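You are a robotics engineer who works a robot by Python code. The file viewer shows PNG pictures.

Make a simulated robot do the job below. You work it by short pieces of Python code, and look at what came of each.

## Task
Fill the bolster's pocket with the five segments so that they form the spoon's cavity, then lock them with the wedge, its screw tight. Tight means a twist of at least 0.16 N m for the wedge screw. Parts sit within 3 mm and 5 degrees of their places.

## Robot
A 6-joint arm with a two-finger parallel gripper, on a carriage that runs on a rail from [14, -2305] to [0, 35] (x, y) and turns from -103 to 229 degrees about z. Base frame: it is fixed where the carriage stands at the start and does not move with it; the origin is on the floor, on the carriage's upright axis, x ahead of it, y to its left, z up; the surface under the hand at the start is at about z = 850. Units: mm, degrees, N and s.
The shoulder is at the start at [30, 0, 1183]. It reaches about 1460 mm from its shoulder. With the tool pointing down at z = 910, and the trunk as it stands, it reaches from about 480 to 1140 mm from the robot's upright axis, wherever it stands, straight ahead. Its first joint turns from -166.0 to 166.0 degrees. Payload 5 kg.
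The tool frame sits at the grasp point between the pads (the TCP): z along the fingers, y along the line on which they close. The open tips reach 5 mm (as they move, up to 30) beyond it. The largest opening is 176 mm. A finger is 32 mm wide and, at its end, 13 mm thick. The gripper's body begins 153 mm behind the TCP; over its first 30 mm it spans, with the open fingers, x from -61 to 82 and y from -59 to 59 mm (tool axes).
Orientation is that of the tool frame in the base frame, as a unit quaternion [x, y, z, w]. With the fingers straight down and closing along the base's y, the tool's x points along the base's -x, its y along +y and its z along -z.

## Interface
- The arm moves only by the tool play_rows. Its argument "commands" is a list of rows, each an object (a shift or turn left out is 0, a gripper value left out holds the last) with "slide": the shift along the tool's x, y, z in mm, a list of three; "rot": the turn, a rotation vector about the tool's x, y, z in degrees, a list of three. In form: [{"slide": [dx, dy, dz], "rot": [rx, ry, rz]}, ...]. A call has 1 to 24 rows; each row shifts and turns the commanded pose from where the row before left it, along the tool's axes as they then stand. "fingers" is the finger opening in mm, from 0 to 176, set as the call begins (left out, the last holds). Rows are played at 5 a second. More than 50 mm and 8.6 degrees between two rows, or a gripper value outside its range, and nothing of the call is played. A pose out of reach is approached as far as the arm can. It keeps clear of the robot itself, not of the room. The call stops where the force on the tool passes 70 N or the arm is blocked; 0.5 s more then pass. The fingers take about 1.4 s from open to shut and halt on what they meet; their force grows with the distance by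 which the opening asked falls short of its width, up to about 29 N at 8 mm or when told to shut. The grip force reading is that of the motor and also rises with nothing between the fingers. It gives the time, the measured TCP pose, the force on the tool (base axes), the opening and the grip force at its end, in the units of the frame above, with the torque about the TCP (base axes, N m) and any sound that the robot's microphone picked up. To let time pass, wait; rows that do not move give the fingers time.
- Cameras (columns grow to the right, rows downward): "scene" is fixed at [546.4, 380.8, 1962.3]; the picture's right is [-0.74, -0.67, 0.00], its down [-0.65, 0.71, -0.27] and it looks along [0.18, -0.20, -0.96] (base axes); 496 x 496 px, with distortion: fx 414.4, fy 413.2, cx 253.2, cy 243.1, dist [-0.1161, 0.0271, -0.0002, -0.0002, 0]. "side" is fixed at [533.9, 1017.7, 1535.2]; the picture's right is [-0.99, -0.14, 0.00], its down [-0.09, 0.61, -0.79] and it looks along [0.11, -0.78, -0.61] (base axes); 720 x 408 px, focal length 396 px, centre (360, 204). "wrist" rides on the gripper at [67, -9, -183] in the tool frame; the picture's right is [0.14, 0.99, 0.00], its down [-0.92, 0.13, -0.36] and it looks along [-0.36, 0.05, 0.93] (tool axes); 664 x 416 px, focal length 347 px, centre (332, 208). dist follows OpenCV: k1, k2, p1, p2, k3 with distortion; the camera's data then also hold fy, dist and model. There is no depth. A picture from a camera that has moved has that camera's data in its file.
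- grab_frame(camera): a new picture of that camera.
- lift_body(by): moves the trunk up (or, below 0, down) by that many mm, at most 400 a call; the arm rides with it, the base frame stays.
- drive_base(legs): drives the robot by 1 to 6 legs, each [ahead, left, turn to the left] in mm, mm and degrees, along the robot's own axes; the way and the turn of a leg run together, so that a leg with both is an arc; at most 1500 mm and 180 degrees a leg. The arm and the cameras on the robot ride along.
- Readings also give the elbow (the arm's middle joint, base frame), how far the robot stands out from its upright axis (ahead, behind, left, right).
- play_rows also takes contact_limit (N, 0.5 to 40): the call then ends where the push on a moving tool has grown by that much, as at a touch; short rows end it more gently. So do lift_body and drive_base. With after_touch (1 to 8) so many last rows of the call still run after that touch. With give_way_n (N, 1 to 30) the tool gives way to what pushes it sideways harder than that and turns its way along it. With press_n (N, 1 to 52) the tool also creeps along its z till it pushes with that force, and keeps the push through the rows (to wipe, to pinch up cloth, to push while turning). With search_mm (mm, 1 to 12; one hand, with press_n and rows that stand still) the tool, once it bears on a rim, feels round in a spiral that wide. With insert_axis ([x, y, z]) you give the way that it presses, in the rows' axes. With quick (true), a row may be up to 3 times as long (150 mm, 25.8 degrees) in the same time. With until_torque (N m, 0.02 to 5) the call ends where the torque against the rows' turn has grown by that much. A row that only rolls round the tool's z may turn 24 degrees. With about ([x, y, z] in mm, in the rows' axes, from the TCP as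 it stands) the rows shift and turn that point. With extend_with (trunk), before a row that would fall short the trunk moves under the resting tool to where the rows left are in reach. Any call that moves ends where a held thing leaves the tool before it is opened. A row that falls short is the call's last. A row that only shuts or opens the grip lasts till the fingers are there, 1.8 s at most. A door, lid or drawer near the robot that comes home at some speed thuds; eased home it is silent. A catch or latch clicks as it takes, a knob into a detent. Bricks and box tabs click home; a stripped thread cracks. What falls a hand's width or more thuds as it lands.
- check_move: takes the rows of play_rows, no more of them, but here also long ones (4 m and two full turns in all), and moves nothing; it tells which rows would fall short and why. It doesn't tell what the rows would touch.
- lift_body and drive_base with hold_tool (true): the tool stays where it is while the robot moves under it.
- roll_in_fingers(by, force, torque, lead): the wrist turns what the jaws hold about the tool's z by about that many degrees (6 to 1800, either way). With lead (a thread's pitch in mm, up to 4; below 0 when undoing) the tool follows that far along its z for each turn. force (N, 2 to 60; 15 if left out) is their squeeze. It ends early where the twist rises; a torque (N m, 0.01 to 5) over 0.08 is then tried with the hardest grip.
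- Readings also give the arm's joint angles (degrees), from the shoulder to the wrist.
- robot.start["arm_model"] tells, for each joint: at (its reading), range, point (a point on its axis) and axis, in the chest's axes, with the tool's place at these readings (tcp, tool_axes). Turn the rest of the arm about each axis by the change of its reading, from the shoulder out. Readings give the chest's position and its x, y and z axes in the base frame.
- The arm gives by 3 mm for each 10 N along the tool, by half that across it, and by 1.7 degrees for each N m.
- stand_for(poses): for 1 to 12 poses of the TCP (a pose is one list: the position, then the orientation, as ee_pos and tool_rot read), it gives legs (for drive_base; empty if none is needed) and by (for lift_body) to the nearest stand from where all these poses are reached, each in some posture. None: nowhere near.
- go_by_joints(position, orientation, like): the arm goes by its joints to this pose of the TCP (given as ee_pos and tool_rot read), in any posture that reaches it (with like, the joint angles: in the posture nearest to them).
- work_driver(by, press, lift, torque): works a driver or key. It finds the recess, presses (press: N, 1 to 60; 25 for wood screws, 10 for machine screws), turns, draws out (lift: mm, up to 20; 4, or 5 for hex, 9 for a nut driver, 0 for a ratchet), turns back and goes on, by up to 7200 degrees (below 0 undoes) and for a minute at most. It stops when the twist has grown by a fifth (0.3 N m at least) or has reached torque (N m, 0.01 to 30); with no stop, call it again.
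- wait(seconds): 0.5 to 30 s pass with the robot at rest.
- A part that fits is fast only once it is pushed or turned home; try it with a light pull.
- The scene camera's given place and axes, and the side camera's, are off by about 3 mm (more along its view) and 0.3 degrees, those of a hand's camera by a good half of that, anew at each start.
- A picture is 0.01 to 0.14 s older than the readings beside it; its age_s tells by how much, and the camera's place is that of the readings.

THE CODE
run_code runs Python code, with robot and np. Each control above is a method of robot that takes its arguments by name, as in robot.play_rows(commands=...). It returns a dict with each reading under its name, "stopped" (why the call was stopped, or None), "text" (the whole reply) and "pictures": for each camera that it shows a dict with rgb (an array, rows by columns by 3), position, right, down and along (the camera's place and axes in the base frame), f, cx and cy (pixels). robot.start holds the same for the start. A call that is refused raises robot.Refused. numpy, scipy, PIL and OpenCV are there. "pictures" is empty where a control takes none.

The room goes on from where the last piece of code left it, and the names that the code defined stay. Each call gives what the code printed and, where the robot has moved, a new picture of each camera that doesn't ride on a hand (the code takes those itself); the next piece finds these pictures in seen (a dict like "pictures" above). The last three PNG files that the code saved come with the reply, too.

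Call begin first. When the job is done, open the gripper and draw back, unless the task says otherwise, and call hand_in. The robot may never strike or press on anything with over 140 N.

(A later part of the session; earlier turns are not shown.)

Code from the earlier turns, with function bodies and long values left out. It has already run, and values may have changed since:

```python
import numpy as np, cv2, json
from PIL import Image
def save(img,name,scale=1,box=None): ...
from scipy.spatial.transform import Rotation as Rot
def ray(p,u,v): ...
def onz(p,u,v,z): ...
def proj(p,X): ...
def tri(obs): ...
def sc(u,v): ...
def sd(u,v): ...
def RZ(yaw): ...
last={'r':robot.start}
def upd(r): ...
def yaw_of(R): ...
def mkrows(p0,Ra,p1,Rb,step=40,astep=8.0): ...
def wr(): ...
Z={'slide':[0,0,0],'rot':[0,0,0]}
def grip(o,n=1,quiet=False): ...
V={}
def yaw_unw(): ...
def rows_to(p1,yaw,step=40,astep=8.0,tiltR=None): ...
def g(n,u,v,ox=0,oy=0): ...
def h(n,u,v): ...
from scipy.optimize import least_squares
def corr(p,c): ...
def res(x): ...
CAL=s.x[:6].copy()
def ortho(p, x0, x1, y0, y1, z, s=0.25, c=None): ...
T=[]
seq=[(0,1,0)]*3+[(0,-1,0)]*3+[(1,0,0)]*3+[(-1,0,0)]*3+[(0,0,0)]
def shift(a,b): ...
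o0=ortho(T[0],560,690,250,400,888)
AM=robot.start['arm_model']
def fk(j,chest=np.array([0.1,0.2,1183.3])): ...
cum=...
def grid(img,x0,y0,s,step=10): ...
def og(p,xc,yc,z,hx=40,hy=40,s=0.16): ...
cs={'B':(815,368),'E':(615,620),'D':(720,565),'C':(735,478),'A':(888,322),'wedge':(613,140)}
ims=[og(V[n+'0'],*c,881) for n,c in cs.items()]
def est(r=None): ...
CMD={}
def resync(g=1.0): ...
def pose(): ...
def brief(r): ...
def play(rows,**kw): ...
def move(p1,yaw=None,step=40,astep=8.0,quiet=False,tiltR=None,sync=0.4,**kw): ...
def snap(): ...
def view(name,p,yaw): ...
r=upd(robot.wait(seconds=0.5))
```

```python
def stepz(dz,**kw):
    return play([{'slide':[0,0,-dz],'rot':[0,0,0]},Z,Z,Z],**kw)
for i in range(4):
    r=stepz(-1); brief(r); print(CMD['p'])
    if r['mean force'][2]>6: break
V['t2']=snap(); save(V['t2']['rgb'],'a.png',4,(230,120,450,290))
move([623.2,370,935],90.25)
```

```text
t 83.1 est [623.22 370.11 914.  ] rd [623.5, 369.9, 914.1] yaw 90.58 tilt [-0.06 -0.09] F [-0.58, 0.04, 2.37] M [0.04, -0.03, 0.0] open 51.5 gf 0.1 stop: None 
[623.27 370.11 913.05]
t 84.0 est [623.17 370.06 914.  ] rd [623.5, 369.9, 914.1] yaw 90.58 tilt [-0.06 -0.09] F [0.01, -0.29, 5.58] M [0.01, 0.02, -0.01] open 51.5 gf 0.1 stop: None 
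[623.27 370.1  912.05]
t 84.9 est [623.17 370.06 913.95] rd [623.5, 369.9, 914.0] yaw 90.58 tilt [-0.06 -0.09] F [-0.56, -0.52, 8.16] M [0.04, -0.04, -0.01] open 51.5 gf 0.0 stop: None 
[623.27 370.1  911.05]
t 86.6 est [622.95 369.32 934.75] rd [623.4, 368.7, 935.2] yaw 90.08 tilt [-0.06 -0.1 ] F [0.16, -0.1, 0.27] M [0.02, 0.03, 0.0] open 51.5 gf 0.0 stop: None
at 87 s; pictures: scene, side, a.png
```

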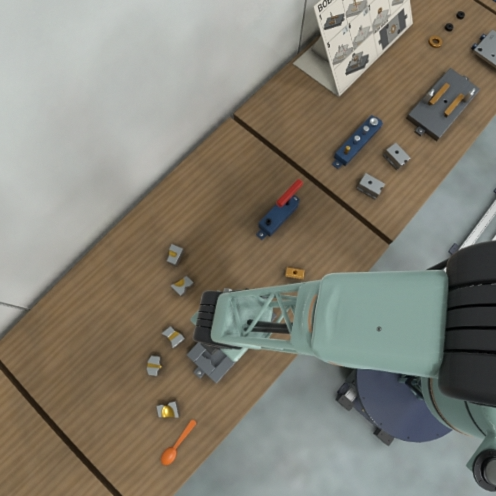

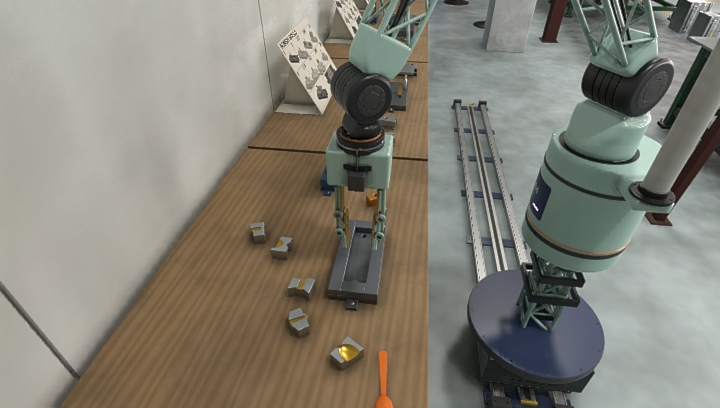

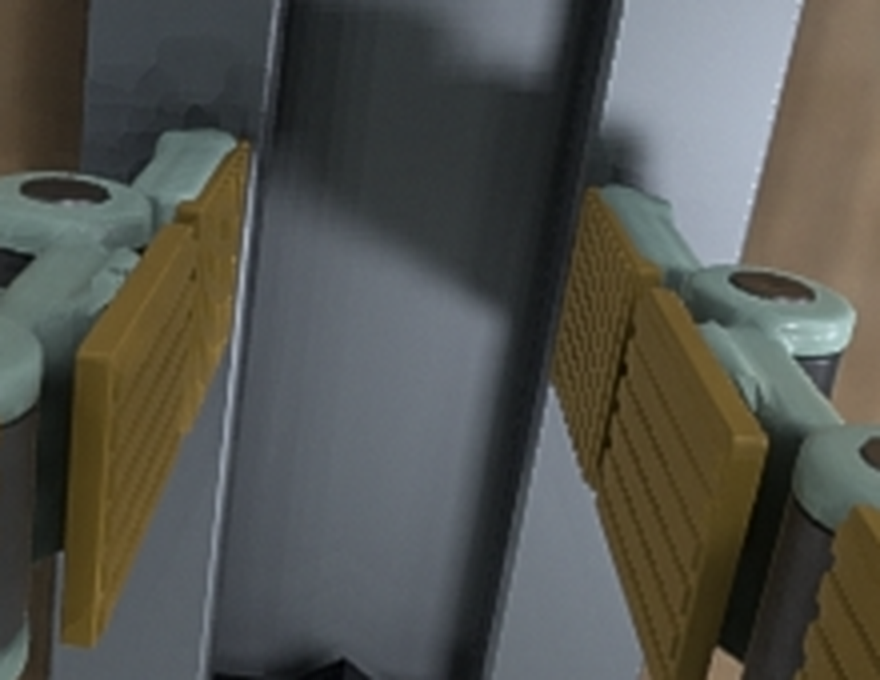

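```python
def touch(zmin,lim=3,step=1.0):
    p,R=pose()
    r=move([p[0],p[1],zmin],yaw_unw(),step=step,contact_limit=lim,sync=0,quiet=True)
    return est()[0][2]
move([623.2,370,935],0.25); grip(30)
move([623.2,370,906],0.25,step=10)
zf=touch(885); V['t3']=snap()
move([623.2,370,935],0.25)
move([730,370,935],0); move([730,370,890],0,step=10)
zt30=touch(868)
move([730,370,890],0); grip(52)
zt52=touch(868)
move([730,370,935],0); grip(30)
move([811,366.3,935],0); move([811,366.3,917],0,step=10)
zs=touch(895); V['t4']=snap()
move([811,366.3,935],0)
print(zf,zt30,zt52,zs)
save(np.hstack([V['t3']['rgb'],V['t4']['rgb']]),'a.png',1.3)
```

```text
t 89.8 est [622.88 369.97 935.41] rd [622.8, 369.9, 935.3] yaw 0.07 tilt [ 0.05 -0.08] F [-0.27, -0.19, 0.07] M [0.0, -0.03, -0.02] open 51.5 gf 0.2 stop: None 
t 90.3 est [622.63 369.82 935.41] rd [622.8, 369.9, 935.3] yaw 0.07 tilt [-0.04 -0.14] F [0.17, -0.14, 0.12] M [-0.02, 0.04, 0.01] open 29.5 gf 0.1 stop: None 
t 91.8 est [623.08 370.94 905.92] rd [622.6, 371.4, 905.7] yaw 0.08 tilt [ 0.04 -0.08] F [0.01, -0.27, -0.11] M [0.01, 0.03, 0.01] open 29.5 gf 0.1 stop: None 
t 94.4 est [623.09 369.52 897.29] rd [623.2, 368.9, 897.4] yaw 0.18 tilt [-0.04 -0.13] F [-0.2, -0.3, 0.2] M [-0.02, 0.01, 0.01] open 29.5 gf 0.0 stop: stopped in row 11: the force on the tool changed by as much as was asked; the commanded pose now lies on the row's line, as far along as the tool got 
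t 96.1 est [623.89 371.23 935.09] rd [624.3, 370.7, 934.2] yaw 0.17 tilt [ 0.13 -0.03] F [0.35, 0.36, 0.1] M [-0.01, 0.02, 0.03] open 29.5 gf 0.0 stop: None 
t 97.6 est [730.36 369.24 934.75] rd [730.2, 368.6, 934.2] yaw 0.19 tilt [-0.05  0.3 ] F [0.13, -0.09, -0.37] M [0.01, 0.0, 0.03] open 29.5 gf 0.1 stop: None 
t 99.5 est [729.44 370.36 890.21] rd [729.4, 370.0, 889.7] yaw 0.17 tilt [-0.04  0.28] F [0.16, -0.19, -0.16] M [0.01, -0.01, 0.02] open 29.5 gf 0.0 stop: None 
t 102.6 est [729.51 369.57 878.78] rd [730.2, 368.8, 878.4] yaw 0.17 tilt [-0.12  0.23] F [1.0, 0.4, 1.0] M [0.01, 0.03, -0.01] open 29.5 gf 0.0 stop: stopped in row 13: the force on the tool changed by as much as was asked; the commanded pose now lies on the row's line, as far along as the tool got 
t 103.7 est [730.64 371.08 890.81] rd [730.1, 370.6, 890.4] yaw -0.37 tilt [ 0.36 -0.05] F [0.13, -0.19, -0.13] M [0.02, 0.04, -0.02] open 29.5 gf 0.1 stop: None 
t 104.4 est [730.29 370.94 890.81] rd [730.0, 370.6, 890.4] yaw -0.37 tilt [ 0.27 -0.1 ] F [-0.13, 0.15, 0.06] M [0.0, -0.01, 0.0] open 51.5 gf 0.1 stop: None 
t 107.4 est [729.64 370.95 880.33] rd [729.5, 371.0, 880.1] yaw -0.36 tilt [ 0.27 -0.09] F [0.3, -0.3, -0.2] M [0.05, -0.03, 0.01] open 51.5 gf 0.1 stop: stopped in row 12: the force on the tool changed by as much as was asked; the commanded pose now lies on the row's line, as far along as the tool got 
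t 108.7 est [731.96 369.74 935.05] rd [731.5, 369.4, 934.3] yaw 0.05 tilt [-0.35  0.02] F [-0.3, 0.09, -0.25] M [-0.02, 0.03, 0.02] open 51.5 gf 0.0 stop: None 
t 109.2 est [731.91 369.79 935.05] rd [731.5, 369.5, 934.3] yaw 0.05 tilt [-0.35  0.02] F [0.01, -0.24, 0.2] M [-0.04, 0.02, 0.05] open 29.8 gf 0.1 stop: None 
t 110.8 est [811.69 366.5  934.89] rd [811.6, 366.6, 934.7] yaw 0.19 tilt [-0.09 -0.04] F [0.3, -0.57, 0.19] M [0.0, 0.0, -0.03] open 29.8 gf 0.1 stop: None 
t 112.1 est [810.57 365.88 916.59] rd [810.1, 365.7, 916.5] yaw 0.19 tilt [-0.18 -0.09] F [0.17, -0.26, -0.18] M [0.0, -0.03, 0.04] open 29.8 gf 0.2 stop: None 
t 114.4 est [810.79 366.64 909.42] rd [810.3, 366.7, 908.8] yaw 0.12 tilt [-0.12  0.01] F [-1.1, -0.2, 0.0] M [-0.01, 0.03, 0.0] open 29.8 gf 0.1 stop: stopped in row 9: the force on the tool changed by as much as was asked; the commanded pose now lies on the row's line, as far along as the tool got 
t 116.2 est [810.47 365.61 934.98] rd [810.2, 365.3, 935.5] yaw 0.19 tilt [-0.19 -0.09] F [-0.07, 0.2, -0.18] M [0.01, -0.01, 0.02] open 29.8 gf 0.0 stop: None 
897.2886469075418 878.7847857938468 880.3251278684024 909.4242670683885
at 116 s; pictures: scene, side, a.png
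```

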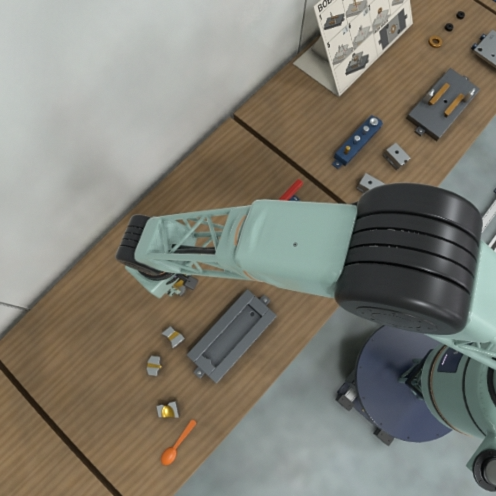

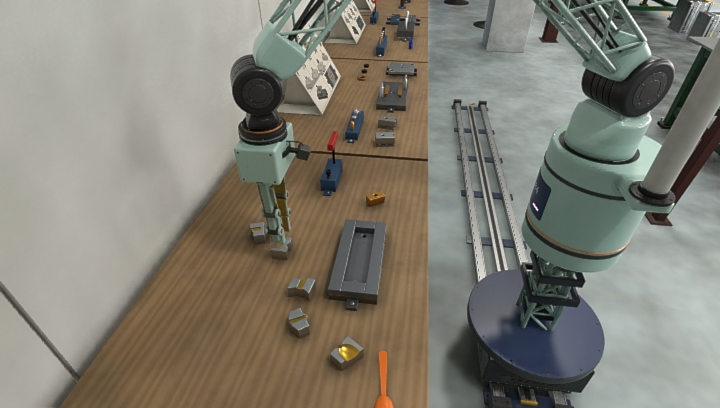

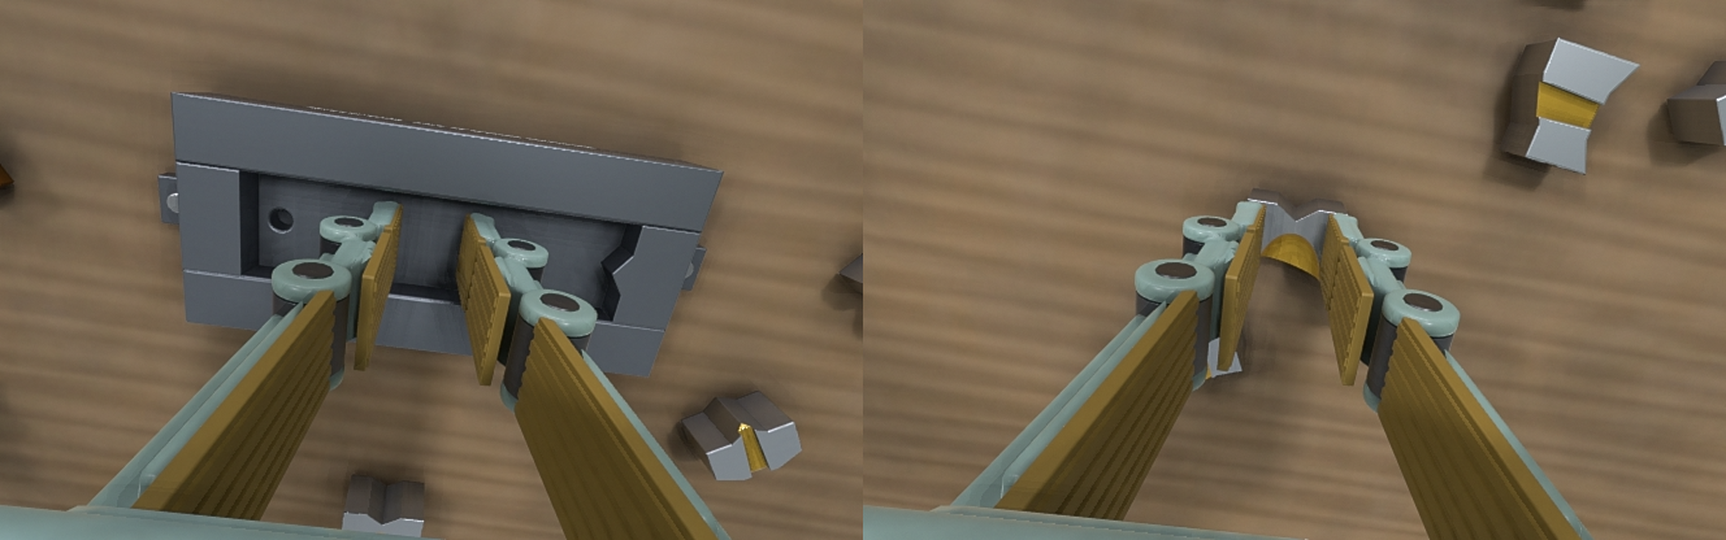

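```python
from scipy.ndimage import map_coordinates, gaussian_filter1d
def fingermask(rgb):
    hsv=cv2.cvtColor(rgb,cv2.COLOR_RGB2HSV).astype(int)
    H,S_,V_=hsv[...,0],hsv[...,1],hsv[...,2]
    m=((H>16)&(H<30)&(S_>140))|((H>65)&(H<97)&(S_>30))
    m=cv2.morphologyEx(m.astype(np.uint8),cv2.MORPH_OPEN,np.ones((3,3),np.uint8))
    return cv2.dilate(m,np.ones((13,13),np.uint8))>0
def edgepts(p,q,A,B,n,rng=4,mask=None,thr=4,t0=0.05,t1=0.95):
    # find image edge points near the projected 3D segment A-B
    img=p['rgb'].astype(float); out=[]
    ab=proj(q,[A,B]); d=ab[1]-ab[0]; d/=np.linalg.norm(d); nr=np.array([-d[1],d[0]])
    ss=np.arange(-rng-1,rng+1.01,0.25)
    for t in np.linspace(t0,t1,n):
        c=proj(q,np.array(A)+(np.array(B)-np.array(A))*t)[0]
        if not(8<c[0]<655 and 8<c[1]<407): continue
        if mask is not None and mask[int(c[1]),int(c[0])]: continue
        pr=0
        for k_ in (-1.5,-0.5,0.5,1.5):
            uv=c+k_*d+ss[:,None]*nr
            pr=pr+np.stack([map_coordinates(img[...,ch],[uv[:,1],uv[:,0]],order=1) for ch in range(3)],1)/4
        gr=np.linalg.norm(gaussian_filter1d(pr,2.5,axis=0,order=1),axis=1)*4
        i=4+np.argmax(gr[4:-4])
        if gr[i]<thr or i in(4,len(gr)-5): continue
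        den=gr[i-1]-2*gr[i]+gr[i+1]; off=0.5*(gr[i-1]-gr[i+1])/den if den<0 else 0
        out.append(c+(ss[i]+off*0.25)*nr)
    return np.array(out).reshape(-1,2)
def linedist(q,A,B,uv):
    ab=proj(q,[A,B]); d=ab[1]-ab[0]; d/=np.linalg.norm(d)
    return (uv-ab[0])@np.array([-d[1],d[0]])
def bol_edges(b):
    cx,cy,yw,z,W,L,e=b
    c,s=np.cos(np.radians(yw)),np.sin(np.radians(yw))
    f=lambda x,y:np.array([cx+c*x-s*y,cy+s*x+c*y,z])
    return [(f(-W/2,-L/2),f(-W/2,L/2)),(f(W/2,-L/2),f(W/2,L/2)),(f(-W/2,-L/2),f(W/2,-L/2)),(f(-W/2,L/2),f(W/2,L/2)),(f(-22,e),f(22,e))]
V['T0']=T[0]
vn=['W1','bol0','bol45','bol90','bol90b','bol180','bol90c','bolm90','t1','t2','t3','T0','wedge0','E0','C0']
b=np.array([623.2,374,0.25,888,103,229,-88.]); cal=CAL.copy(); dv=np.zeros((len(vn),6))
masks={n:fingermask(V[n]['rgb']) for n in vn}
for it,rng in enumerate([6,3,2]):
    obs=[[edgepts(V[n],corr(V[n],cal+dv[i]),A,B,30 if k<2 else (16 if k<4 else 8),rng,masks[n]) for k,(A,B) in enumerate(bol_edges(b))] for i,n in enumerate(vn)]
    def res(x):
        cal=x[:6];b=x[6:13];dv=x[13:].reshape(-1,6);o=[];E=bol_edges(b)
        for i,n in enumerate(vn):
            q=corr(V[n],cal+dv[i])
            for (A,B),uv in zip(E,obs[i]):
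                if len(uv): d=linedist(q,A,B,uv)/0.3; o.append(0.6*np.sign(d)*np.sqrt(2*np.log1p(d*d/2)+1e-12))
        o+= [cal[:3]/2.0,cal[3:]/0.3,(dv[:,:3]/0.6).ravel(),(dv[:,3:]/0.12).ravel()]
        return np.concatenate(o)
    s=least_squares(res,np.r_[cal,b,dv.ravel()],max_nfev=15)
    cal=s.x[:6];b=s.x[6:13];dv=s.x[13:].reshape(-1,6)
    print(cal,b,s.cost)
print(np.sqrt(np.diag(np.linalg.inv(s.jac.T@s.jac)))[:13])
for i,n in enumerate(vn):
    q=corr(V[n],cal+dv[i]); print(n,dv[i],[ (len(uv),round(float(np.median(np.abs(linedist(q,A,B,uv)))),2)) if len(uv) else None for (A,B),uv in zip(bol_edges(b),obs[i])])
```

```text
[ 0.3   2.44  1.05  0.11  0.18 -0.04] [623.23 373.66   0.3  888.23 103.75 228.93 -88.26] 118.24586066075754
[ 0.32  2.44  1.04  0.1   0.17 -0.05] [623.25 373.65   0.31 888.26 103.74 228.88 -88.25] 102.2276022844882
[ 0.32  2.45  1.05  0.11  0.17 -0.05] [623.25 373.64   0.31 888.25 103.74 228.88 -88.24] 102.72742423880138
[0.35 0.79 1.87 0.06 0.08 0.11 0.24 0.25 0.11 2.06 0.21 0.45 0.18]
W1 [ 0.59 -0.22  0.25  0.09  0.12  0.07] [(30, 0.09), (30, 0.15), (16, 0.5), (16, 0.17), (8, 0.09)]
bol0 [-1.07 -0.07 -0.27  0.09 -0.14 -0.02] [(21, 0.12), (28, 0.09), (12, 0.24), (13, 0.3), (8, 0.09)]
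bol45 [-0.53  0.03  0.32 -0.02 -0.04 -0.01] [(20, 0.11), (30, 0.09), (1, 0.09), (14, 0.46), (2, 0.09)]
bol90 [ 0.26  0.27  0.34 -0.14  0.05 -0.  ] [(22, 0.18), (20, 0.15), None, (16, 0.11), None]
bol90b [-0.02 -0.3   0.08  0.06 -0.02  0.02] [(30, 0.28), (30, 0.18), (16, 0.09), (16, 0.1), (8, 0.08)]
bol180 [ 0.17  0.03 -0.68  0.03 -0.04 -0.11] [(29, 0.13), (30, 0.11), (11, 0.08), (9, 0.21), (8, 0.04)]
bol90c [-0.06  0.4  -0.59 -0.11  0.1  -0.02] [(18, 0.07), (21, 0.12), None, (12, 0.07), None]
bolm90 [ 0.37 -0.14 -0.04 -0.02  0.04 -0.02] [(22, 0.06), (24, 0.05), (16, 0.33), None, (8, 0.21)]
t1 [-0.01  0.02 -0.67 -0.01 -0.03 -0.02] [(23, 0.09), (16, 0.12), None, (16, 0.19), (8, 0.08)]
t2 [ 0.35  0.23  0.76  0.01  0.06 -0.03] [(22, 0.09), (15, 0.11), None, (16, 0.08), (8, 0.12)]
t3 [ 0.38 -0.19  0.81  0.02  0.09 -0.02] [(30, 0.05), (11, 0.1), (16, 0.25), (16, 0.26), (8, 0.08)]
T0 [ 0.08  0.54 -0.36 -0.04  0.01 -0.03] [(30, 0.26), (30, 0.18), (16, 0.07), (16, 0.16), (8, 0.11)]
wedge0 [-0.2  -0.15  0.09  0.03 -0.08  0.06] [(9, 0.07), (5, 0.07), (10, 0.16), None, (8, 0.41)]
E0 [-0.06 -0.14  0.08  0.01 -0.02  0.07] [(7, 0.05), (1, 0.25), None, (10, 0.12), None]
C0 [-0.23 -0.08 -0.02  0.01 -0.07  0.06] [None, (16, 0.11), None, (2, 0.05), None]
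at 116 s; pictures: none, as the robot has not moved
```

```python
CAL_old=CAL.copy(); CAL=cal.copy(); BOL=b.copy()
ZTOP=888.25; ZTAB=854.2; ZSEG=884.2; ZFLOOR=872.2
picks={'B':((0,0),[(88,123),(178,125),(238,171),(303,127),(391,128),(387,367),(86,286)],(0,4,5,6)),
'E':((500,0),[(701,50),(913,277),(818,423),(744,375),(714,299),(640,308),(564,259)],(0,1,2,6)),
'D':((1000,0),[(1092,263),(1163,213),(1185,141),(1266,139),(1336,88),(1413,198),(1351,300),(1268,361),(1169,376)],(0,4,5,8)),
'C':((0,500),[(400,618),(345,698),(331,820),(363,919),(173,890),(181,785),(150,680),(158,585)],(0,3,4,7)),
'A':((500,500),[(926,759),(829,803),(757,870),(658,910),(586,712),(871,604)],(0,3,4,5))}
SEG={}
for n,(off,pk,idx) in picks.items():
    p=V[n+'0']; xc,yc=cs[n]
    Pw=[]
    for u,v in pk:
        X=[xc-40+(v-off[1])*0.16,yc-40+(u-off[0])*0.16,881]
        uv=proj(corr(p,CAL_old),X)[0]; Pw.append(onz(corr(p,CAL),*uv,ZSEG)[:2])
    Pw=np.array(Pw); FL,FR,BR,BL=Pw[list(idx)]
    a=(FL-BL)+(FR-BR); a/=np.linalg.norm(a); l=np.array([-a[1],a[0]])
    o=(FL+BL+FR+BR)/4
    loc=np.stack([(Pw-o)@a,(Pw-o)@l],1)
    SEG[n]={'o':o,'h':np.degrees(np.arctan2(a[1],a[0])),'loc':loc,'idx':idx}
    print(n,o,SEG[n]['h'],loc.round(1).tolist())
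def poly3(loc,o,h,z):
    c,s=np.cos(np.radians(h)),np.sin(np.radians(h))
    return np.stack([o[0]+c*loc[:,0]-s*loc[:,1],o[1]+s*loc[:,0]+c*loc[:,1],np.full(len(loc),z)],1)
def draw(p,polys,name=None,box=None,sc_=4,c=None):
    q=corr(p,CAL if c is None else c)
    if box is None: box=(0,0,664,416)
    im=np.array(Image.fromarray(p['rgb']).crop(box).resize(((box[2]-box[0])*sc_,(box[3]-box[1])*sc_),Image.BICUBIC))
    for Pn in polys:
        uv=(proj(q,Pn)+0.5-np.array(box[:2]))*sc_-0.5
        cv2.polylines(im,[np.round(uv*16).astype(np.int32)],True,(255,0,0),1,cv2.LINE_AA,4)
    if name: save(im,name)
    return im
def fitpoly(p,loc,o,h,z,rngs=(5,2.5,2),mask=None,c=None):
    q=corr(p,CAL if c is None else c); x=np.array([o[0],o[1],h],float)
    for rng in rngs:
        Pn=poly3(loc,x[:2],x[2],z); N=len(Pn)
        obs=[edgepts(p,q,Pn[i],Pn[(i+1)%N],max(2,int(np.linalg.norm(Pn[i]-Pn[(i+1)%N])/2)),rng,mask,t0=0.15,t1=0.85) for i in range(N)]
        def res(x):
            Pn=poly3(loc,x[:2],x[2],z)
            return np.concatenate([linedist(q,Pn[i],Pn[(i+1)%N],obs[i]) for i in range(N) if len(obs[i])])
        s=least_squares(res,x,loss='cauchy',f_scale=0.5); x=s.x
    return x[:2],x[2],float(np.median(np.abs(s.fun)))
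for n in SEG:
    for vn_ in [n+'0']+{'B':['A0','bolm90','bol90c'],'E':['W1','bol90'],'D':['C0','E0'],'C':['D0','bol90c'],'A':['B0','W1']}[n]:
        print(n,vn_,fitpoly(V[vn_],SEG[n]['loc'],SEG[n]['o'],SEG[n]['h'],ZSEG))
```

```text
B [810.66 366.06] 179.15621434799732 [[15.9, 23.9], [15.8, 9.7], [8.7, 0.1], [15.8, -10.0], [15.8, -23.9], [-21.8, -23.8], [-9.9, 23.8]]
E [614.84 619.78] 146.8789813486664 [[22.6, 23.7], [10.9, -23.7], [-16.6, -23.8], [-16.6, -9.9], [-9.2, 0.6], [-16.8, 9.6], [-16.9, 23.8]]
D [716.6  565.33] -145.34551415290807 [[10.2, 23.7], [10.4, 10.0], [17.7, 0.7], [10.8, -10.0], [11.1, -23.7], [-10.0, -23.8], [-17.7, -6.6], [-18.2, 9.6], [-11.3, 23.8]]
C [734.98 481.66] 81.92363263363723 [[16.7, 23.9], [9.9, 10.2], [10.5, -9.2], [17.6, -23.9], [-12.6, -23.7], [-13.7, -7.1], [-20.9, 8.6], [-21.7, 23.7]]
A [886.73 323.55] 19.80594027858876 [[10.7, 23.9], [12.1, 7.2], [18.2, -7.1], [18.9, -23.9], [-14.3, -24.0], [-15.2, 24.0]]
B B0 (array([810.56, 366.14]), np.float64(179.28538078625266), 0.1122363766628199)
B A0 (array([810.62, 366.77]), np.float64(179.28133872369366), 0.14124405132023374)
B bolm90 (array([809.12, 365.94]), np.float64(179.18907717035836), 0.09924404186574101)
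B bol90c (array([810.62, 365.86]), np.float64(179.60044527547998), 0.20490557655047506)
E E0 (array([614.72, 619.64]), np.float64(146.8827460323749), 0.2702225853110484)
E W1 (array([615.22, 618.28]), np.float64(147.11627624283793), 0.3872544142947337)
E bol90 (array([615.15, 617.89]), np.float64(146.96629913471585), 0.2769360189125464)
D D0 (array([716.47, 565.2 ]), np.float64(-145.7605600578139), 0.2291759049146825)
D C0 (array([716.34, 565.7 ]), np.float64(-145.61525758744298), 0.15424553994266477)
D E0 (array([716.47, 565.09]), np.float64(-145.4109972482095), 0.2506525618105075)
C C0 (array([734.87, 481.53]), np.float64(81.9971182680908), 0.22709158319467626)
C D0 (array([734.78, 481.39]), np.float64(81.81789706235807), 0.2622515874258296)
C bol90c (array([735.29, 479.89]), np.float64(81.91195099087584), 0.18016849675999483)
A A0 (array([886.54, 323.46]), np.float64(20.387900402078824), 0.27721548221719194)
A B0 (array([886.87, 322.95]), np.float64(20.12695816951388), 0.20243778892939843)
A W1 (array([886.26, 322.  ]), np.float64(19.826026016713154), 0.07698688721042507)
at 116 s; pictures: none, as the robot has not moved
```

```python
allp=T+[V[k_] for k_ in('t1','t2','t3','t4')]
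pt=[];Rt=[]
for p in allp:
    f,R=fk(p['j']); tp=0.5*(f+p['tcp'][0]) if 'r' not in p else p['tcp'][0]
    pt.append(R.inv().apply(p['position']-tp)); Rt.append(R.inv()*Rot.from_matrix(np.stack([p['right'],p['down'],p['along']],1)))
PTC=np.mean(pt,0); RTC=Rot.concatenate(Rt).mean()
print(PTC,np.std(pt,0),RTC.as_matrix().T, np.std([np.degrees((RTC.inv()*x).as_rotvec()) for x in Rt],0))
def withpose(p,tp=None,R=None):
    # camera pose made from the tool's pose
    if tp is None: tp,R=p['tcp']
    q=dict(p); q['position']=tp+R.apply(PTC); q['right'],q['down'],q['along']=(R*RTC).as_matrix().T
    return q
GOFF={'B':0.0,'E':-5.5,'D':-6.0,'C':0.3,'A':-5.5}   # grasp centre along the segment's axis
def gpoint(n):
    s=SEG[n]; return s['o']+GOFF[n]*np.array([np.cos(np.radians(s['h'])),np.sin(np.radians(s['h']))])
for n,h_ in dict(B=179.3,E=146.9,D=-145.6,C=81.95,A=20.2).items(): SEG[n]['h']=h_
def pyaw(n): return SEG[n]['h']+(180 if n=='D' else 0)
def hover(n):
    move([*gpoint(n),960],pyaw(n)); grip(70,quiet=True)
    move([*gpoint(n),922],pyaw(n),step=15)
    p=withpose(snap()); V[n+'h']=p
    o,h_,e=fitpoly(p,SEG[n]['loc'],SEG[n]['o'],SEG[n]['h'],ZSEG)
    print('fit',o,h_,e,'was',SEG[n]['o'],SEG[n]['h'])
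    SEG[n]['o'],SEG[n]['h']=o,h_
    print('grasp point minus tcp',gpoint(n)-p['tcp'][0][:2])
    draw(p,[poly3(SEG[n]['loc'],o,h_,ZSEG)],'a.png',(210,100,460,290))
hover('B')
```

```text
[  66.98   -9.89 -183.75] [0.67 0.52 0.47] [[ 0.14  0.99 -0.  ]
 [-0.92  0.13 -0.36]
 [-0.36  0.05  0.93]] [0.05 0.06 0.05]
t 121.8 est [810.71 366.47 959.75] rd [810.7, 366.4, 959.7] yaw 179.14 tilt [ 0.15 -0.08] F [-0.2, 0.04, -0.2] M [-0.03, 0.01, -0.03] open 29.8 gf 0.1 stop: None 
t 124.0 est [811.25 366.11 922.45] rd [811.1, 365.3, 921.9] yaw 179.14 tilt [ 0.23 -0.04] F [0.06, 0.04, -0.22] M [0.01, -0.01, -0.02] open 69.7 gf 0.0 stop: None 
fit [810.09 367.07] 179.1720859160337 0.13221627372850941 was [810.66 366.06] 179.3
grasp point minus tcp [-1.11  0.96]
at 124 s; pictures: scene, side, a.png
```

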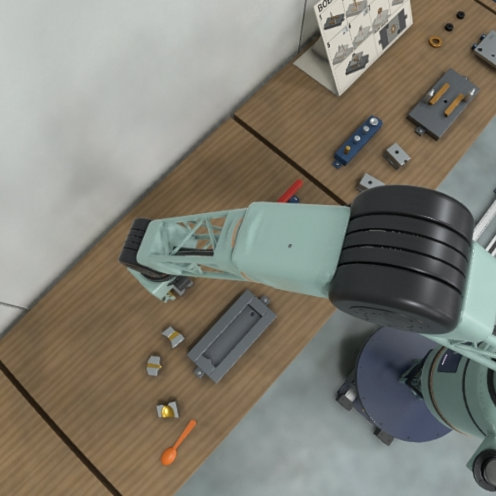

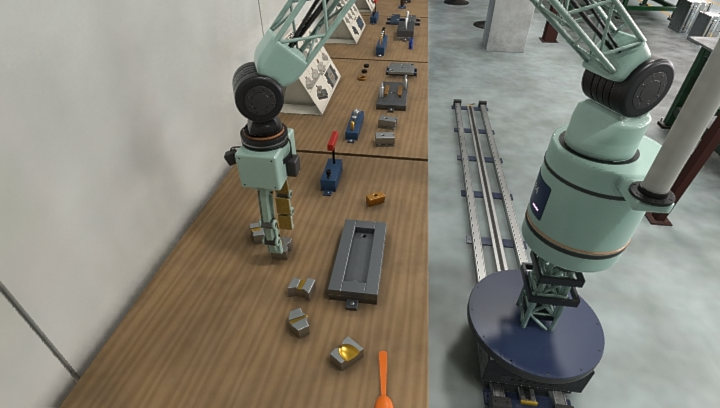

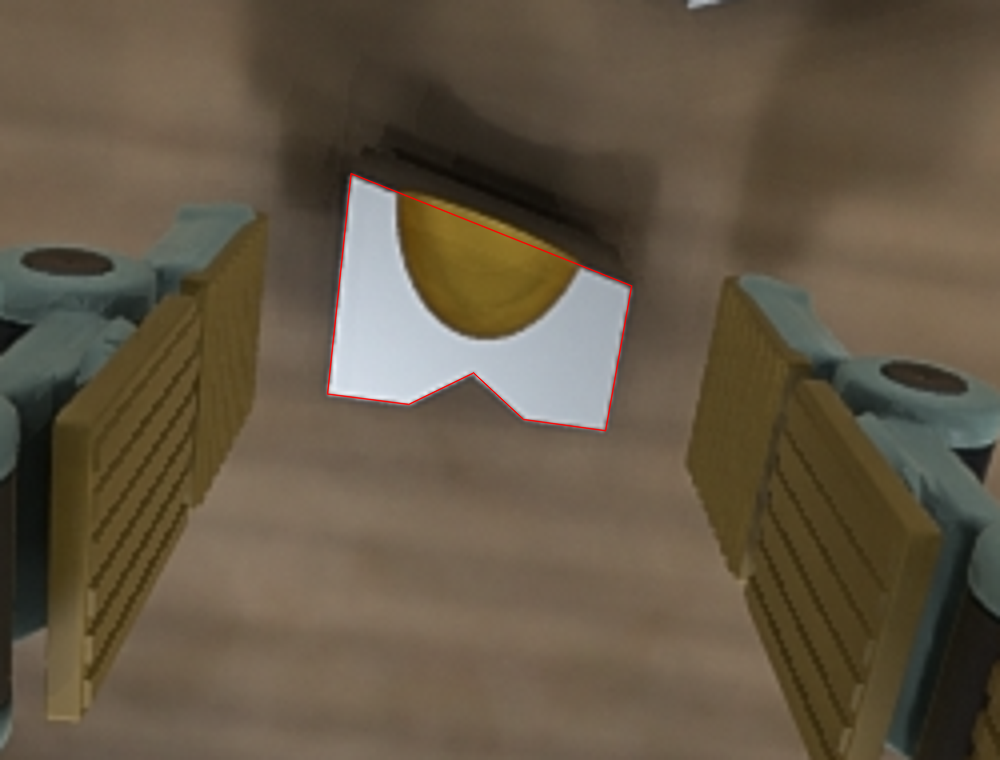

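```python
def crop3(p,X,half=45,sc_=5,gam=0.55):
    uv=proj(corr(p,CAL) if p['f']<350 else p,X)[0]; u,v=int(uv[0]),int(uv[1])
    im=Image.fromarray(p['rgb']).crop((u-half,v-half,u+half,v+half)).resize((2*half*sc_,2*half*sc_),Image.BICUBIC)
    return (255*(np.array(im)/255.)**gam).astype(np.uint8)
def c3(n): return [*SEG[n]['o'],870]
tiles=[crop3(V['Bh'],c3('B')),crop3(V['A0'],c3('B')),crop3(V['t1'],c3('B')),crop3(V['W1'],c3('E')),
crop3(V['bol45'],c3('E')),crop3(V['bol90c'],c3('E')),crop3(V['bol90c'],c3('D')),crop3(V['t3'],c3('D')),
crop3(V['t4'],c3('C')),crop3(V['D0'],c3('C')),crop3(V['bol90c'],c3('C')),crop3(V['E0'],c3('C'))]
save(np.vstack([np.hstack(tiles[i:i+4]) for i in (0,4,8)]),'a.png')
```

```text
at 124 s; pictures: a.png
```

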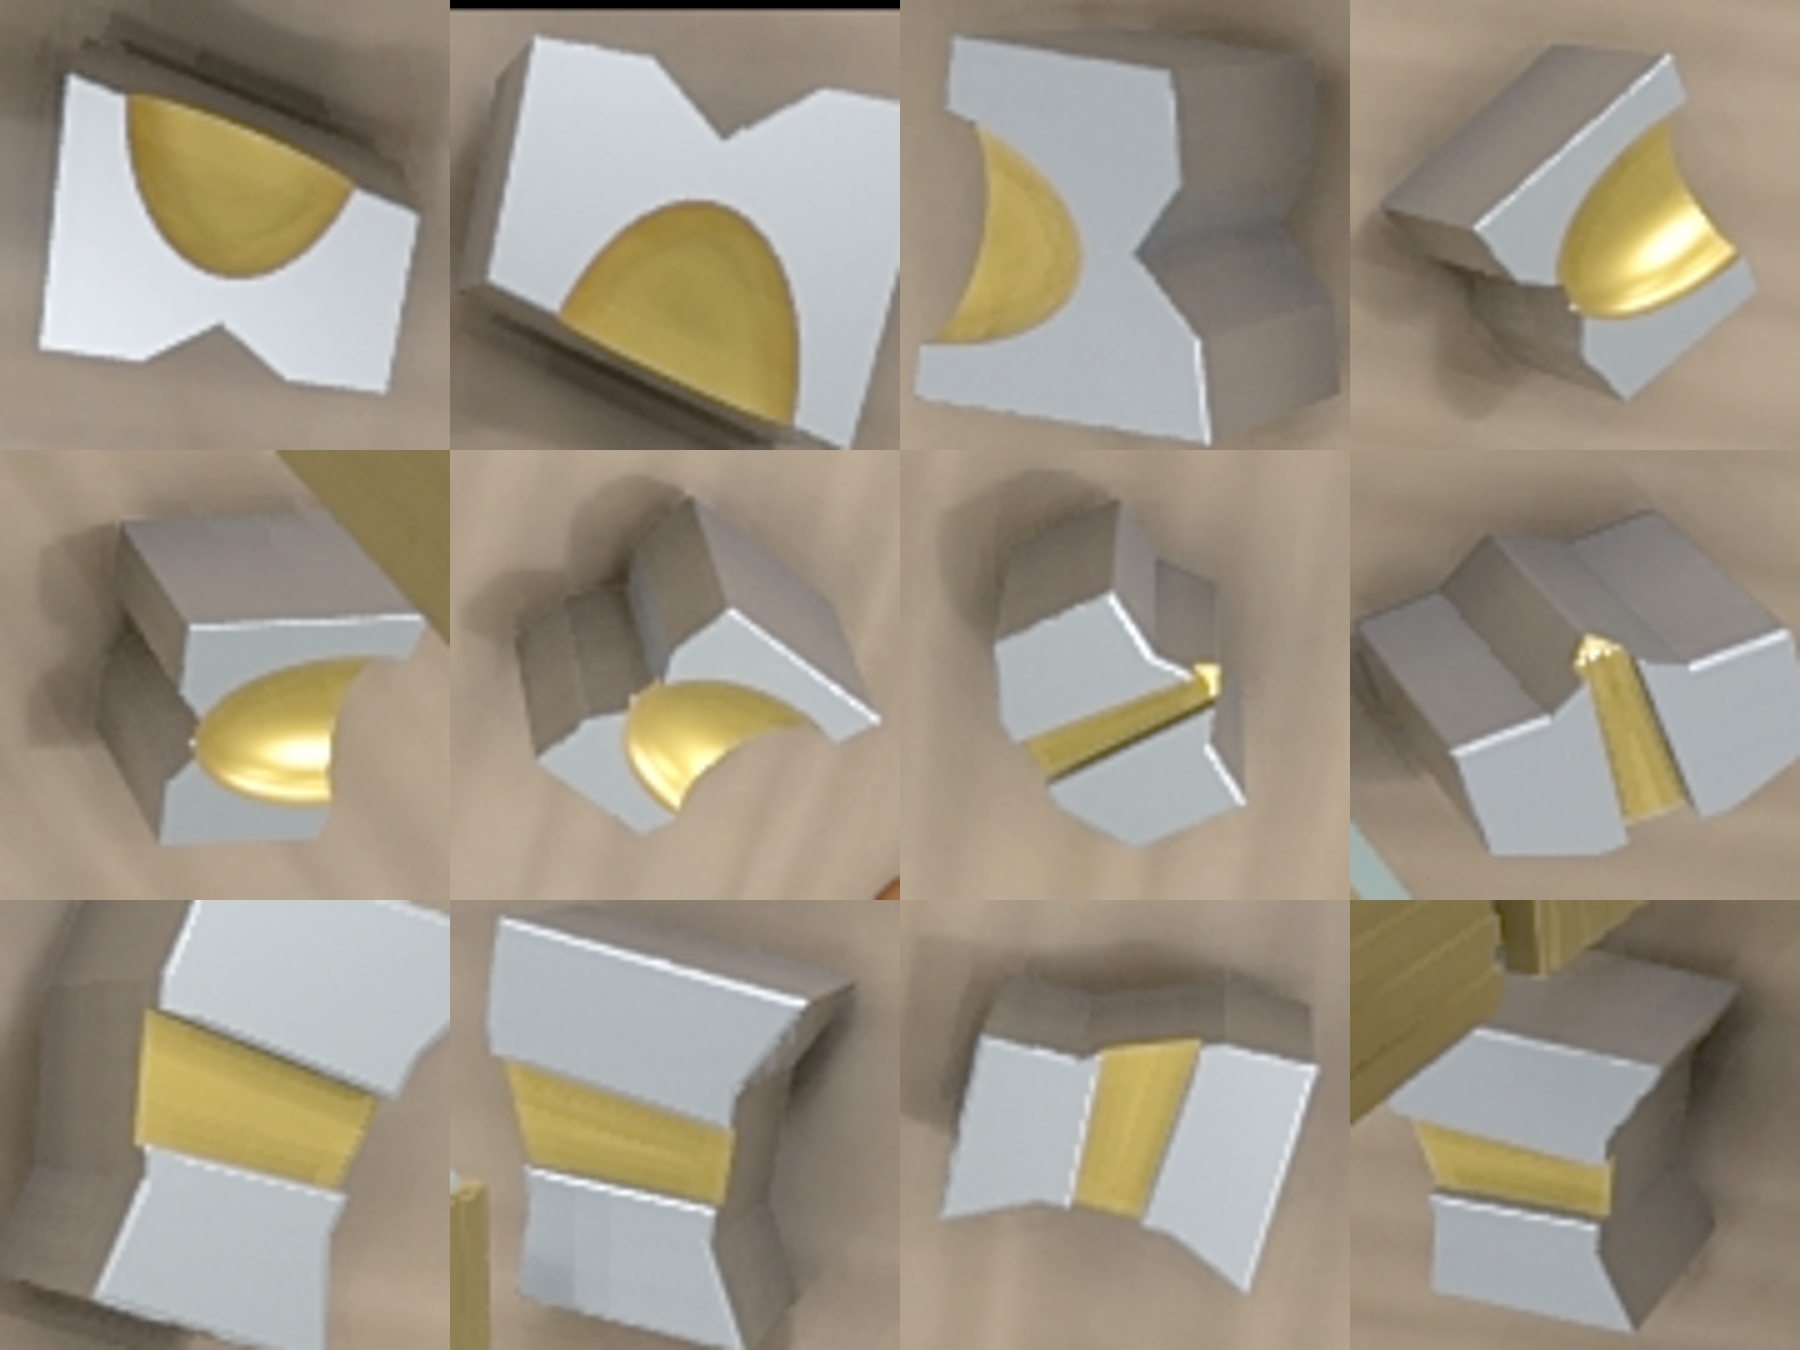

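```python
ZG=898.2
HELD={}
def pick(n):
    r=move([*gpoint(n),ZG],pyaw(n),step=4,contact_limit=8)
    assert not r['stopped']
    r=grip(0); r=upd(robot.wait(seconds=0.7)); brief(r)
    p=withpose(snap()); V[n+'g']=p
    zg=p['tcp'][0][2]
    r=move([*pose()[0][:2],ZG+12],pyaw(n),step=4,sync=0)
    r=move([*pose()[0][:2],965],pyaw(n),step=20,sync=0)
    p2=withpose(snap()); V[n+'l']=p2; brief(p2['r'])
    HELD.update(n=n,dz=ZSEG-zg)
    return p,p2
def held_fit(p,n,name=None):
    # pose of the held segment, in a frame where the tool stands upright at the origin with yaw 0
    q=withpose(p,np.zeros(3),RZ(0)); sg=-1 if n=='D' else 1
    o0=HELD.get('o_'+n,np.array([-sg*GOFF[n],0.])); h0=0 if sg>0 else 180
    o,h_,e=fitpoly(q,SEG[n]['loc'],o0,h0,HELD['dz'],rngs=(4,2,2),mask=None)
    if name: draw(q,[poly3(SEG[n]['loc'],o,h_,HELD['dz'])],name,(210,100,460,290))
    return o,h_,e
p,p2=pick('B')
print(HELD,held_fit(p,'B'),held_fit(p2,'B','a.png'))
```

```text
t 126.9 est [810.77 366.37 898.58] rd [810.8, 366.1, 898.5] yaw 179.05 tilt [ 0.14 -0.07] F [-0.49, 0.19, -0.27] M [0.01, 0.01, 0.03] open 69.7 gf 0.2 stop: None 
t 128.0 est [810.78 366.98 898.82] rd [810.5, 366.4, 898.4] yaw 179.09 tilt [0.09 0.04] F [-0.02, -0.01, 0.11] M [0.01, -0.04, 0.04] open 48.1 gf 28.8 stop: None 
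t 128.7 est [810.2  366.73 898.53] rd [810.5, 366.4, 898.4] yaw 179.09 tilt [-0. -0.] F [0.12, 0.49, 0.02] M [-0.03, 0.03, -0.09] open 48.1 gf 28.6 stop: None 
t 130.3 est [810.3  367.14 909.09] rd [810.3, 367.5, 908.4] yaw 179.17 tilt [ 0.02 -0.06] F [-0.1, -0.2, -4.6] M [-0.06, 0.05, -0.03] open 48.1 gf 28.4 stop: None 
t 131.3 est [810.66 365.52 964.97] rd [810.6, 365.3, 965.0] yaw 178.99 tilt [-0. -0.] F [-0.2, 0.0, -3.4] M [-0.03, 0.02, 0.05] open 48.1 gf 28.6 stop: None 
t 131.8 est [810.65 365.29 964.87] rd [810.6, 365.3, 964.8] yaw 179.07 tilt [ 0.03 -0.06] F [-0.32, -0.2, -3.21] M [0.01, -0.02, -0.01] open 48.1 gf 28.6 stop: None 
{'n': 'B', 'dz': np.float64(-14.329334371234381)} (array([ 1.16, -0.49]), np.float64(0.29137225206230355), 0.15259905610069038) (array([ 1.15, -0.5 ]), np.float64(0.24807221319443015), 0.11987762029399848)
at 132 s; pictures: scene, side, a.png
```

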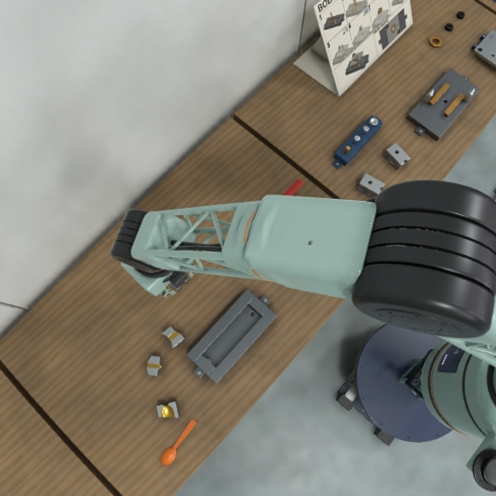

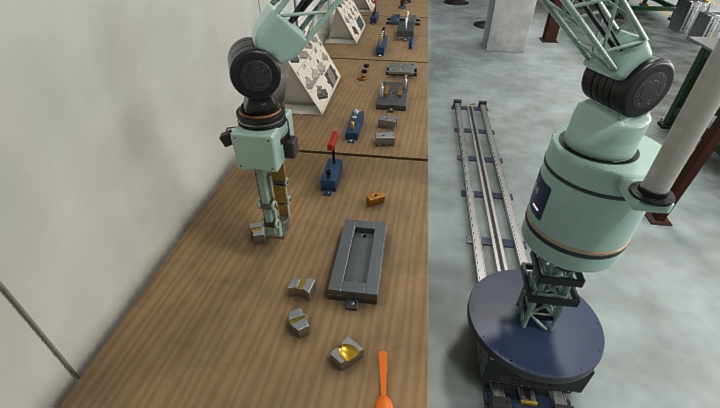

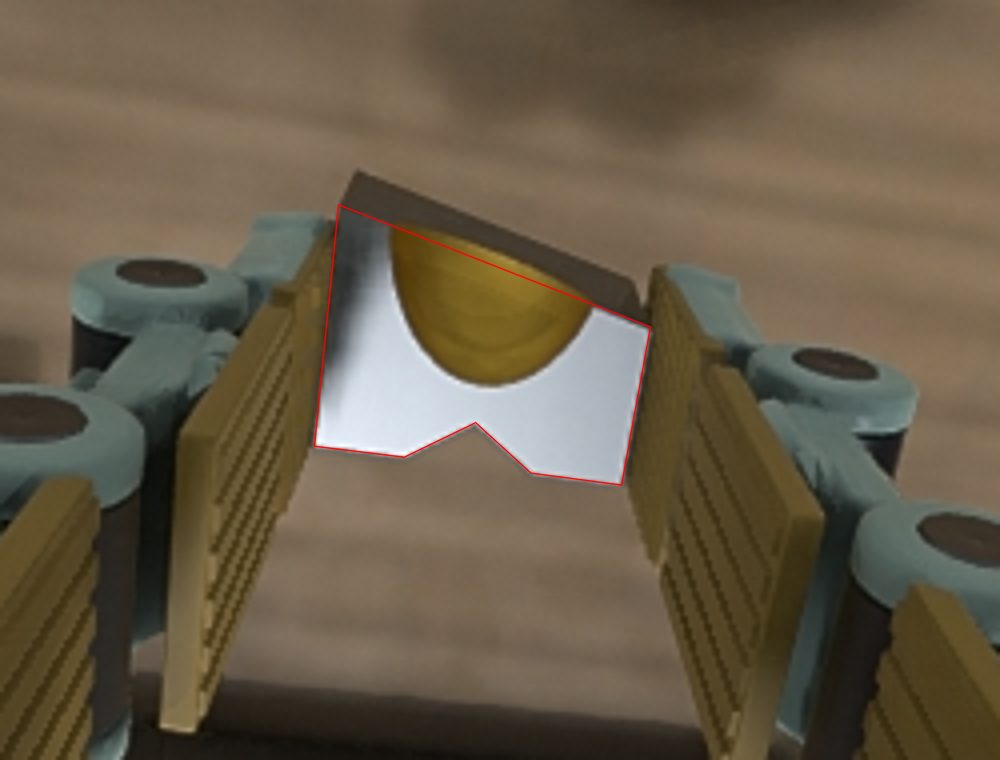

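```python
PH=90+BOL[2]
UA=np.array([np.cos(np.radians(PH)),np.sin(np.radians(PH))]); UL=np.array([-UA[1],UA[0]])
def bw(s,l=0): return BOL[:2]+s*UA+l*UL      # s along the pocket from the bolster's middle
def wb(X): return np.array([(np.array(X[:2])-BOL[:2])@UA,(np.array(X[:2])-BOL[:2])@UL])
def bolfit(p,extra_mask=None):
    # returns the camera with its place and yaw corrected from the bolster's edges
    m=fingermask(p['rgb'])
    if extra_mask is not None: m=m|extra_mask
    E=bol_edges(BOL)[:4]; x=np.zeros(4)
    def cam(x):
        q=dict(p); Q=Rot.from_euler('z',x[3],degrees=True); tp=p['tcp'][0]
        q['position']=tp+x[:3]+Q.apply(p['position']-tp)
        for k_ in('right','down','along'): q[k_]=Q.apply(p[k_])
        q['tcp']=(tp+x[:3],Q*p['tcp'][1]); return q
    for rng in(4,2):
        q=corr(cam(x),CAL)
        obs=[edgepts(p,q,A,B,50 if k<2 else 20,rng,m) for k,(A,B) in enumerate(E)]
        def res(x):
            q=corr(cam(x),CAL); d=np.concatenate([linedist(q,A,B,uv) for (A,B),uv in zip(E,obs) if len(uv)])/0.3
            return np.r_[0.6*np.sign(d)*np.sqrt(2*np.log1p(d*d/2)+1e-12),x[:3]/0.7,x[3]/0.3]
        x=least_squares(res,x).x
    return cam(x),x,[len(o) for o in obs]
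def held_in_pocket(n,name='a.png',box=(210,100,460,290)):
    p=withpose(snap()); o,h_,e=held_fit(p,n); HELD['o_'+n]=o
    q,x,cnt=bolfit(p); tp,R=q['tcp']
    X=tp+(R*RZ(0).inv()).apply([o[0],o[1],HELD['dz']]); hw=h_+yaw_of(R)
    print('pose corr',x,cnt,'held',o,round(h_,2),round(e,2),'-> pocket s,l',wb(X),'top z %.1f'%X[2],'dyaw %.2f'%((hw-PH+180)%360-180))
    if name:
        rim=np.array([[*bw(s,l),ZTOP] for s,l in[(-88.2,-24.5),(88.2,-24.5),(88.2,24.5),(-88.2,24.5)]])
        draw(q,[poly3(SEG[n]['loc'],X[:2],hw,X[2]),rim],name,box)
    return wb(X),X[2],(hw-PH+180)%360-180
SFIN={'B':88.2-16.0}
def tcp_for(n,s,yaw):
    o=HELD['o_'+n]; return bw(s)-Rot.from_euler('z',yaw,degrees=True).apply([o[0],0,0])[:2]
HELD['o_B']=held_fit(p2,'B')[0]
move([*tcp_for('B',SFIN['B']-5,PH),965],PH,step=30,astep=6)
move([*tcp_for('B',SFIN['B']-5,PH),936],PH,step=8)
held_in_pocket('B',box=(190,60,480,300))
```

```text
t 135.7 est [622.32 439.5  965.66] rd [622.6, 439.6, 966.0] yaw 90.51 tilt [-0.56  0.08] F [0.16, -0.21, -3.35] M [0.03, 0.01, 0.01] open 48.1 gf 28.4 stop: None 
t 137.3 est [623.45 438.91 936.18] rd [623.3, 438.9, 936.1] yaw 90.48 tilt [0.19 0.07] F [-0.02, -0.01, -3.44] M [-0.01, 0.0, 0.0] open 48.1 gf 28.8 stop: None 
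pose corr [-0.64  0.6  -0.32  0.06] [25, 22, 0, 15] held [ 1.01 -0.28] -0.05 0.17 -> pocket s,l [67.28 -0.75] top z 921.8 dyaw 0.18
at 138 s; pictures: scene, side, a.png
```

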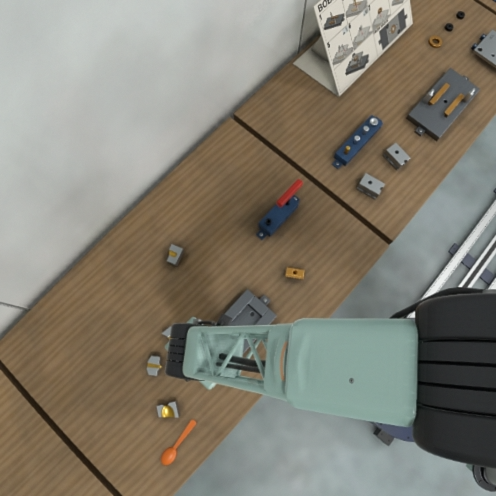

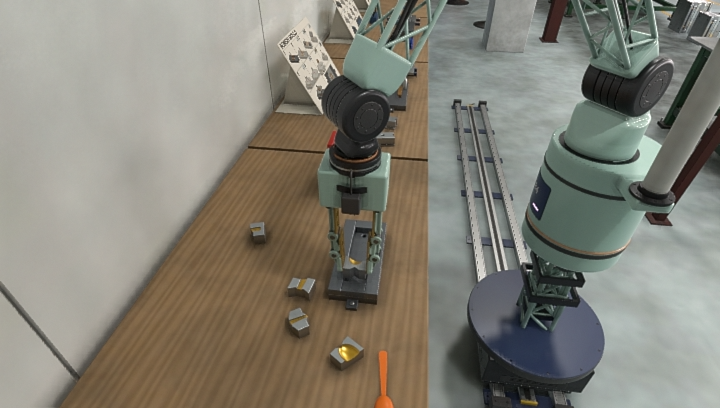

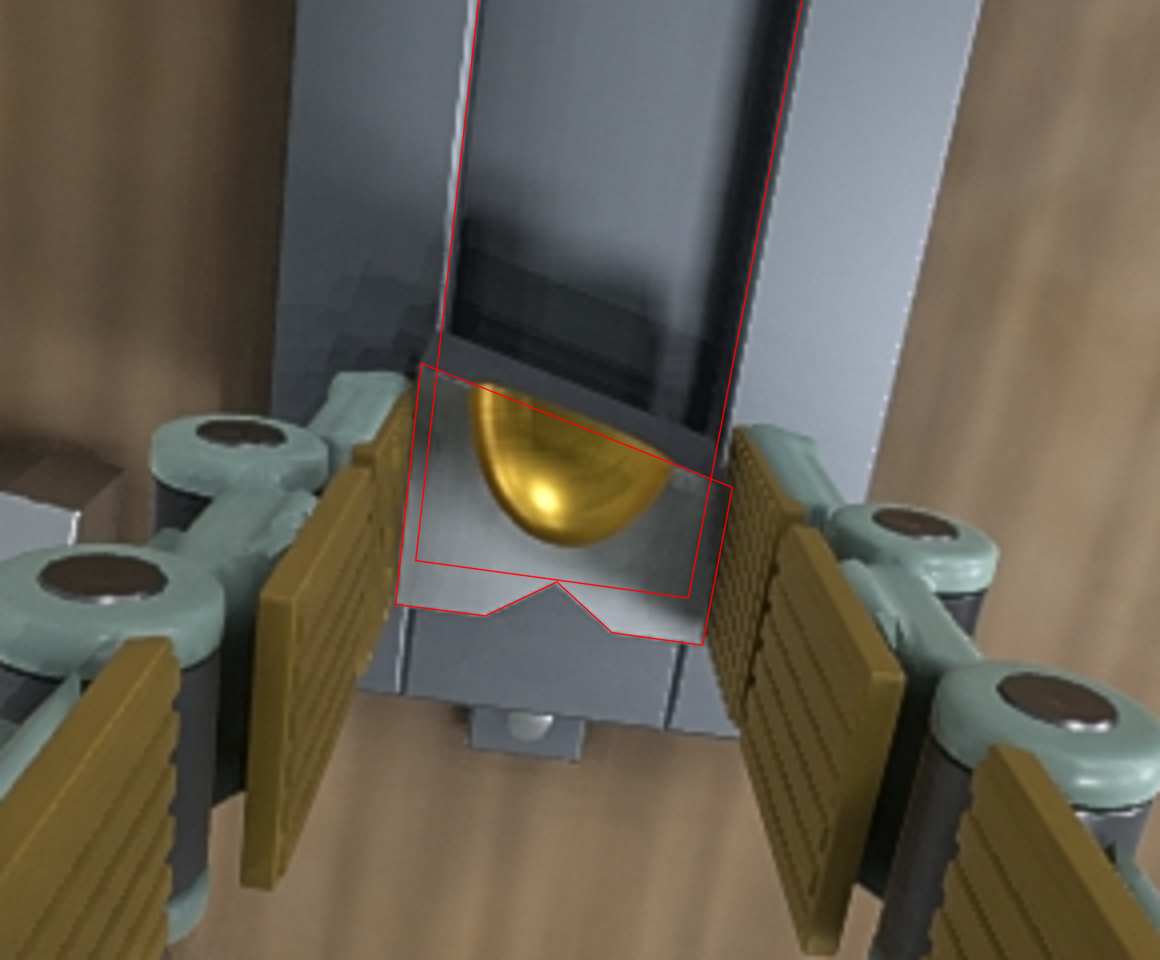

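```python
def rel(d,step=1.0,**kw):
    # straight shift in base axes from the commanded pose
    p,R=pose(); d=np.array(d,float); n=int(max(1,np.ceil(np.linalg.norm(d)/step)))
    rows=[{'slide':[float(v) for v in R.inv().apply(d/n)],'rot':[0,0,0]}]*n
    for i in range(0,n,24):
        r=play(rows[i:i+24],**kw)
        if r['stopped']: break
    st=r['stopped']
    r=upd(robot.wait(seconds=0.5)); brief(r)
    if st: print('   STOP:',st[:70])
    return st
print(CMD['p'])
rel([*(0.5*UL),-2])
rel([0,0,-21],contact_limit=5)
held_in_pocket('B',box=(190,60,480,300))
```

```text
[623.12 439.38 936.07]
t 139.3 est [622.56 439.62 933.99] rd [622.7, 439.6, 933.5] yaw 90.48 tilt [0.19 0.08] F [0.21, -0.06, -3.17] M [-0.02, 0.02, 0.01] open 48.1 gf 28.8 stop: None 
t 144.4 est [622.25 439.79 916.3 ] rd [621.8, 439.7, 915.8] yaw 90.48 tilt [0.19 0.08] F [-0.14, -0.17, -2.39] M [-0.02, 0.01, -0.02] open 48.1 gf 28.4 stop: None 
   STOP: stopped in row 21: the force on the tool changed by as much as was ask
pose corr [0.   0.27 0.11 0.06] [23, 21, 0, 14] held [ 0.98 -0.28] -0.02 0.17 -> pocket s,l [67.42  0.32] top z 902.1 dyaw 0.21
at 145 s; pictures: scene, side, a.png
```

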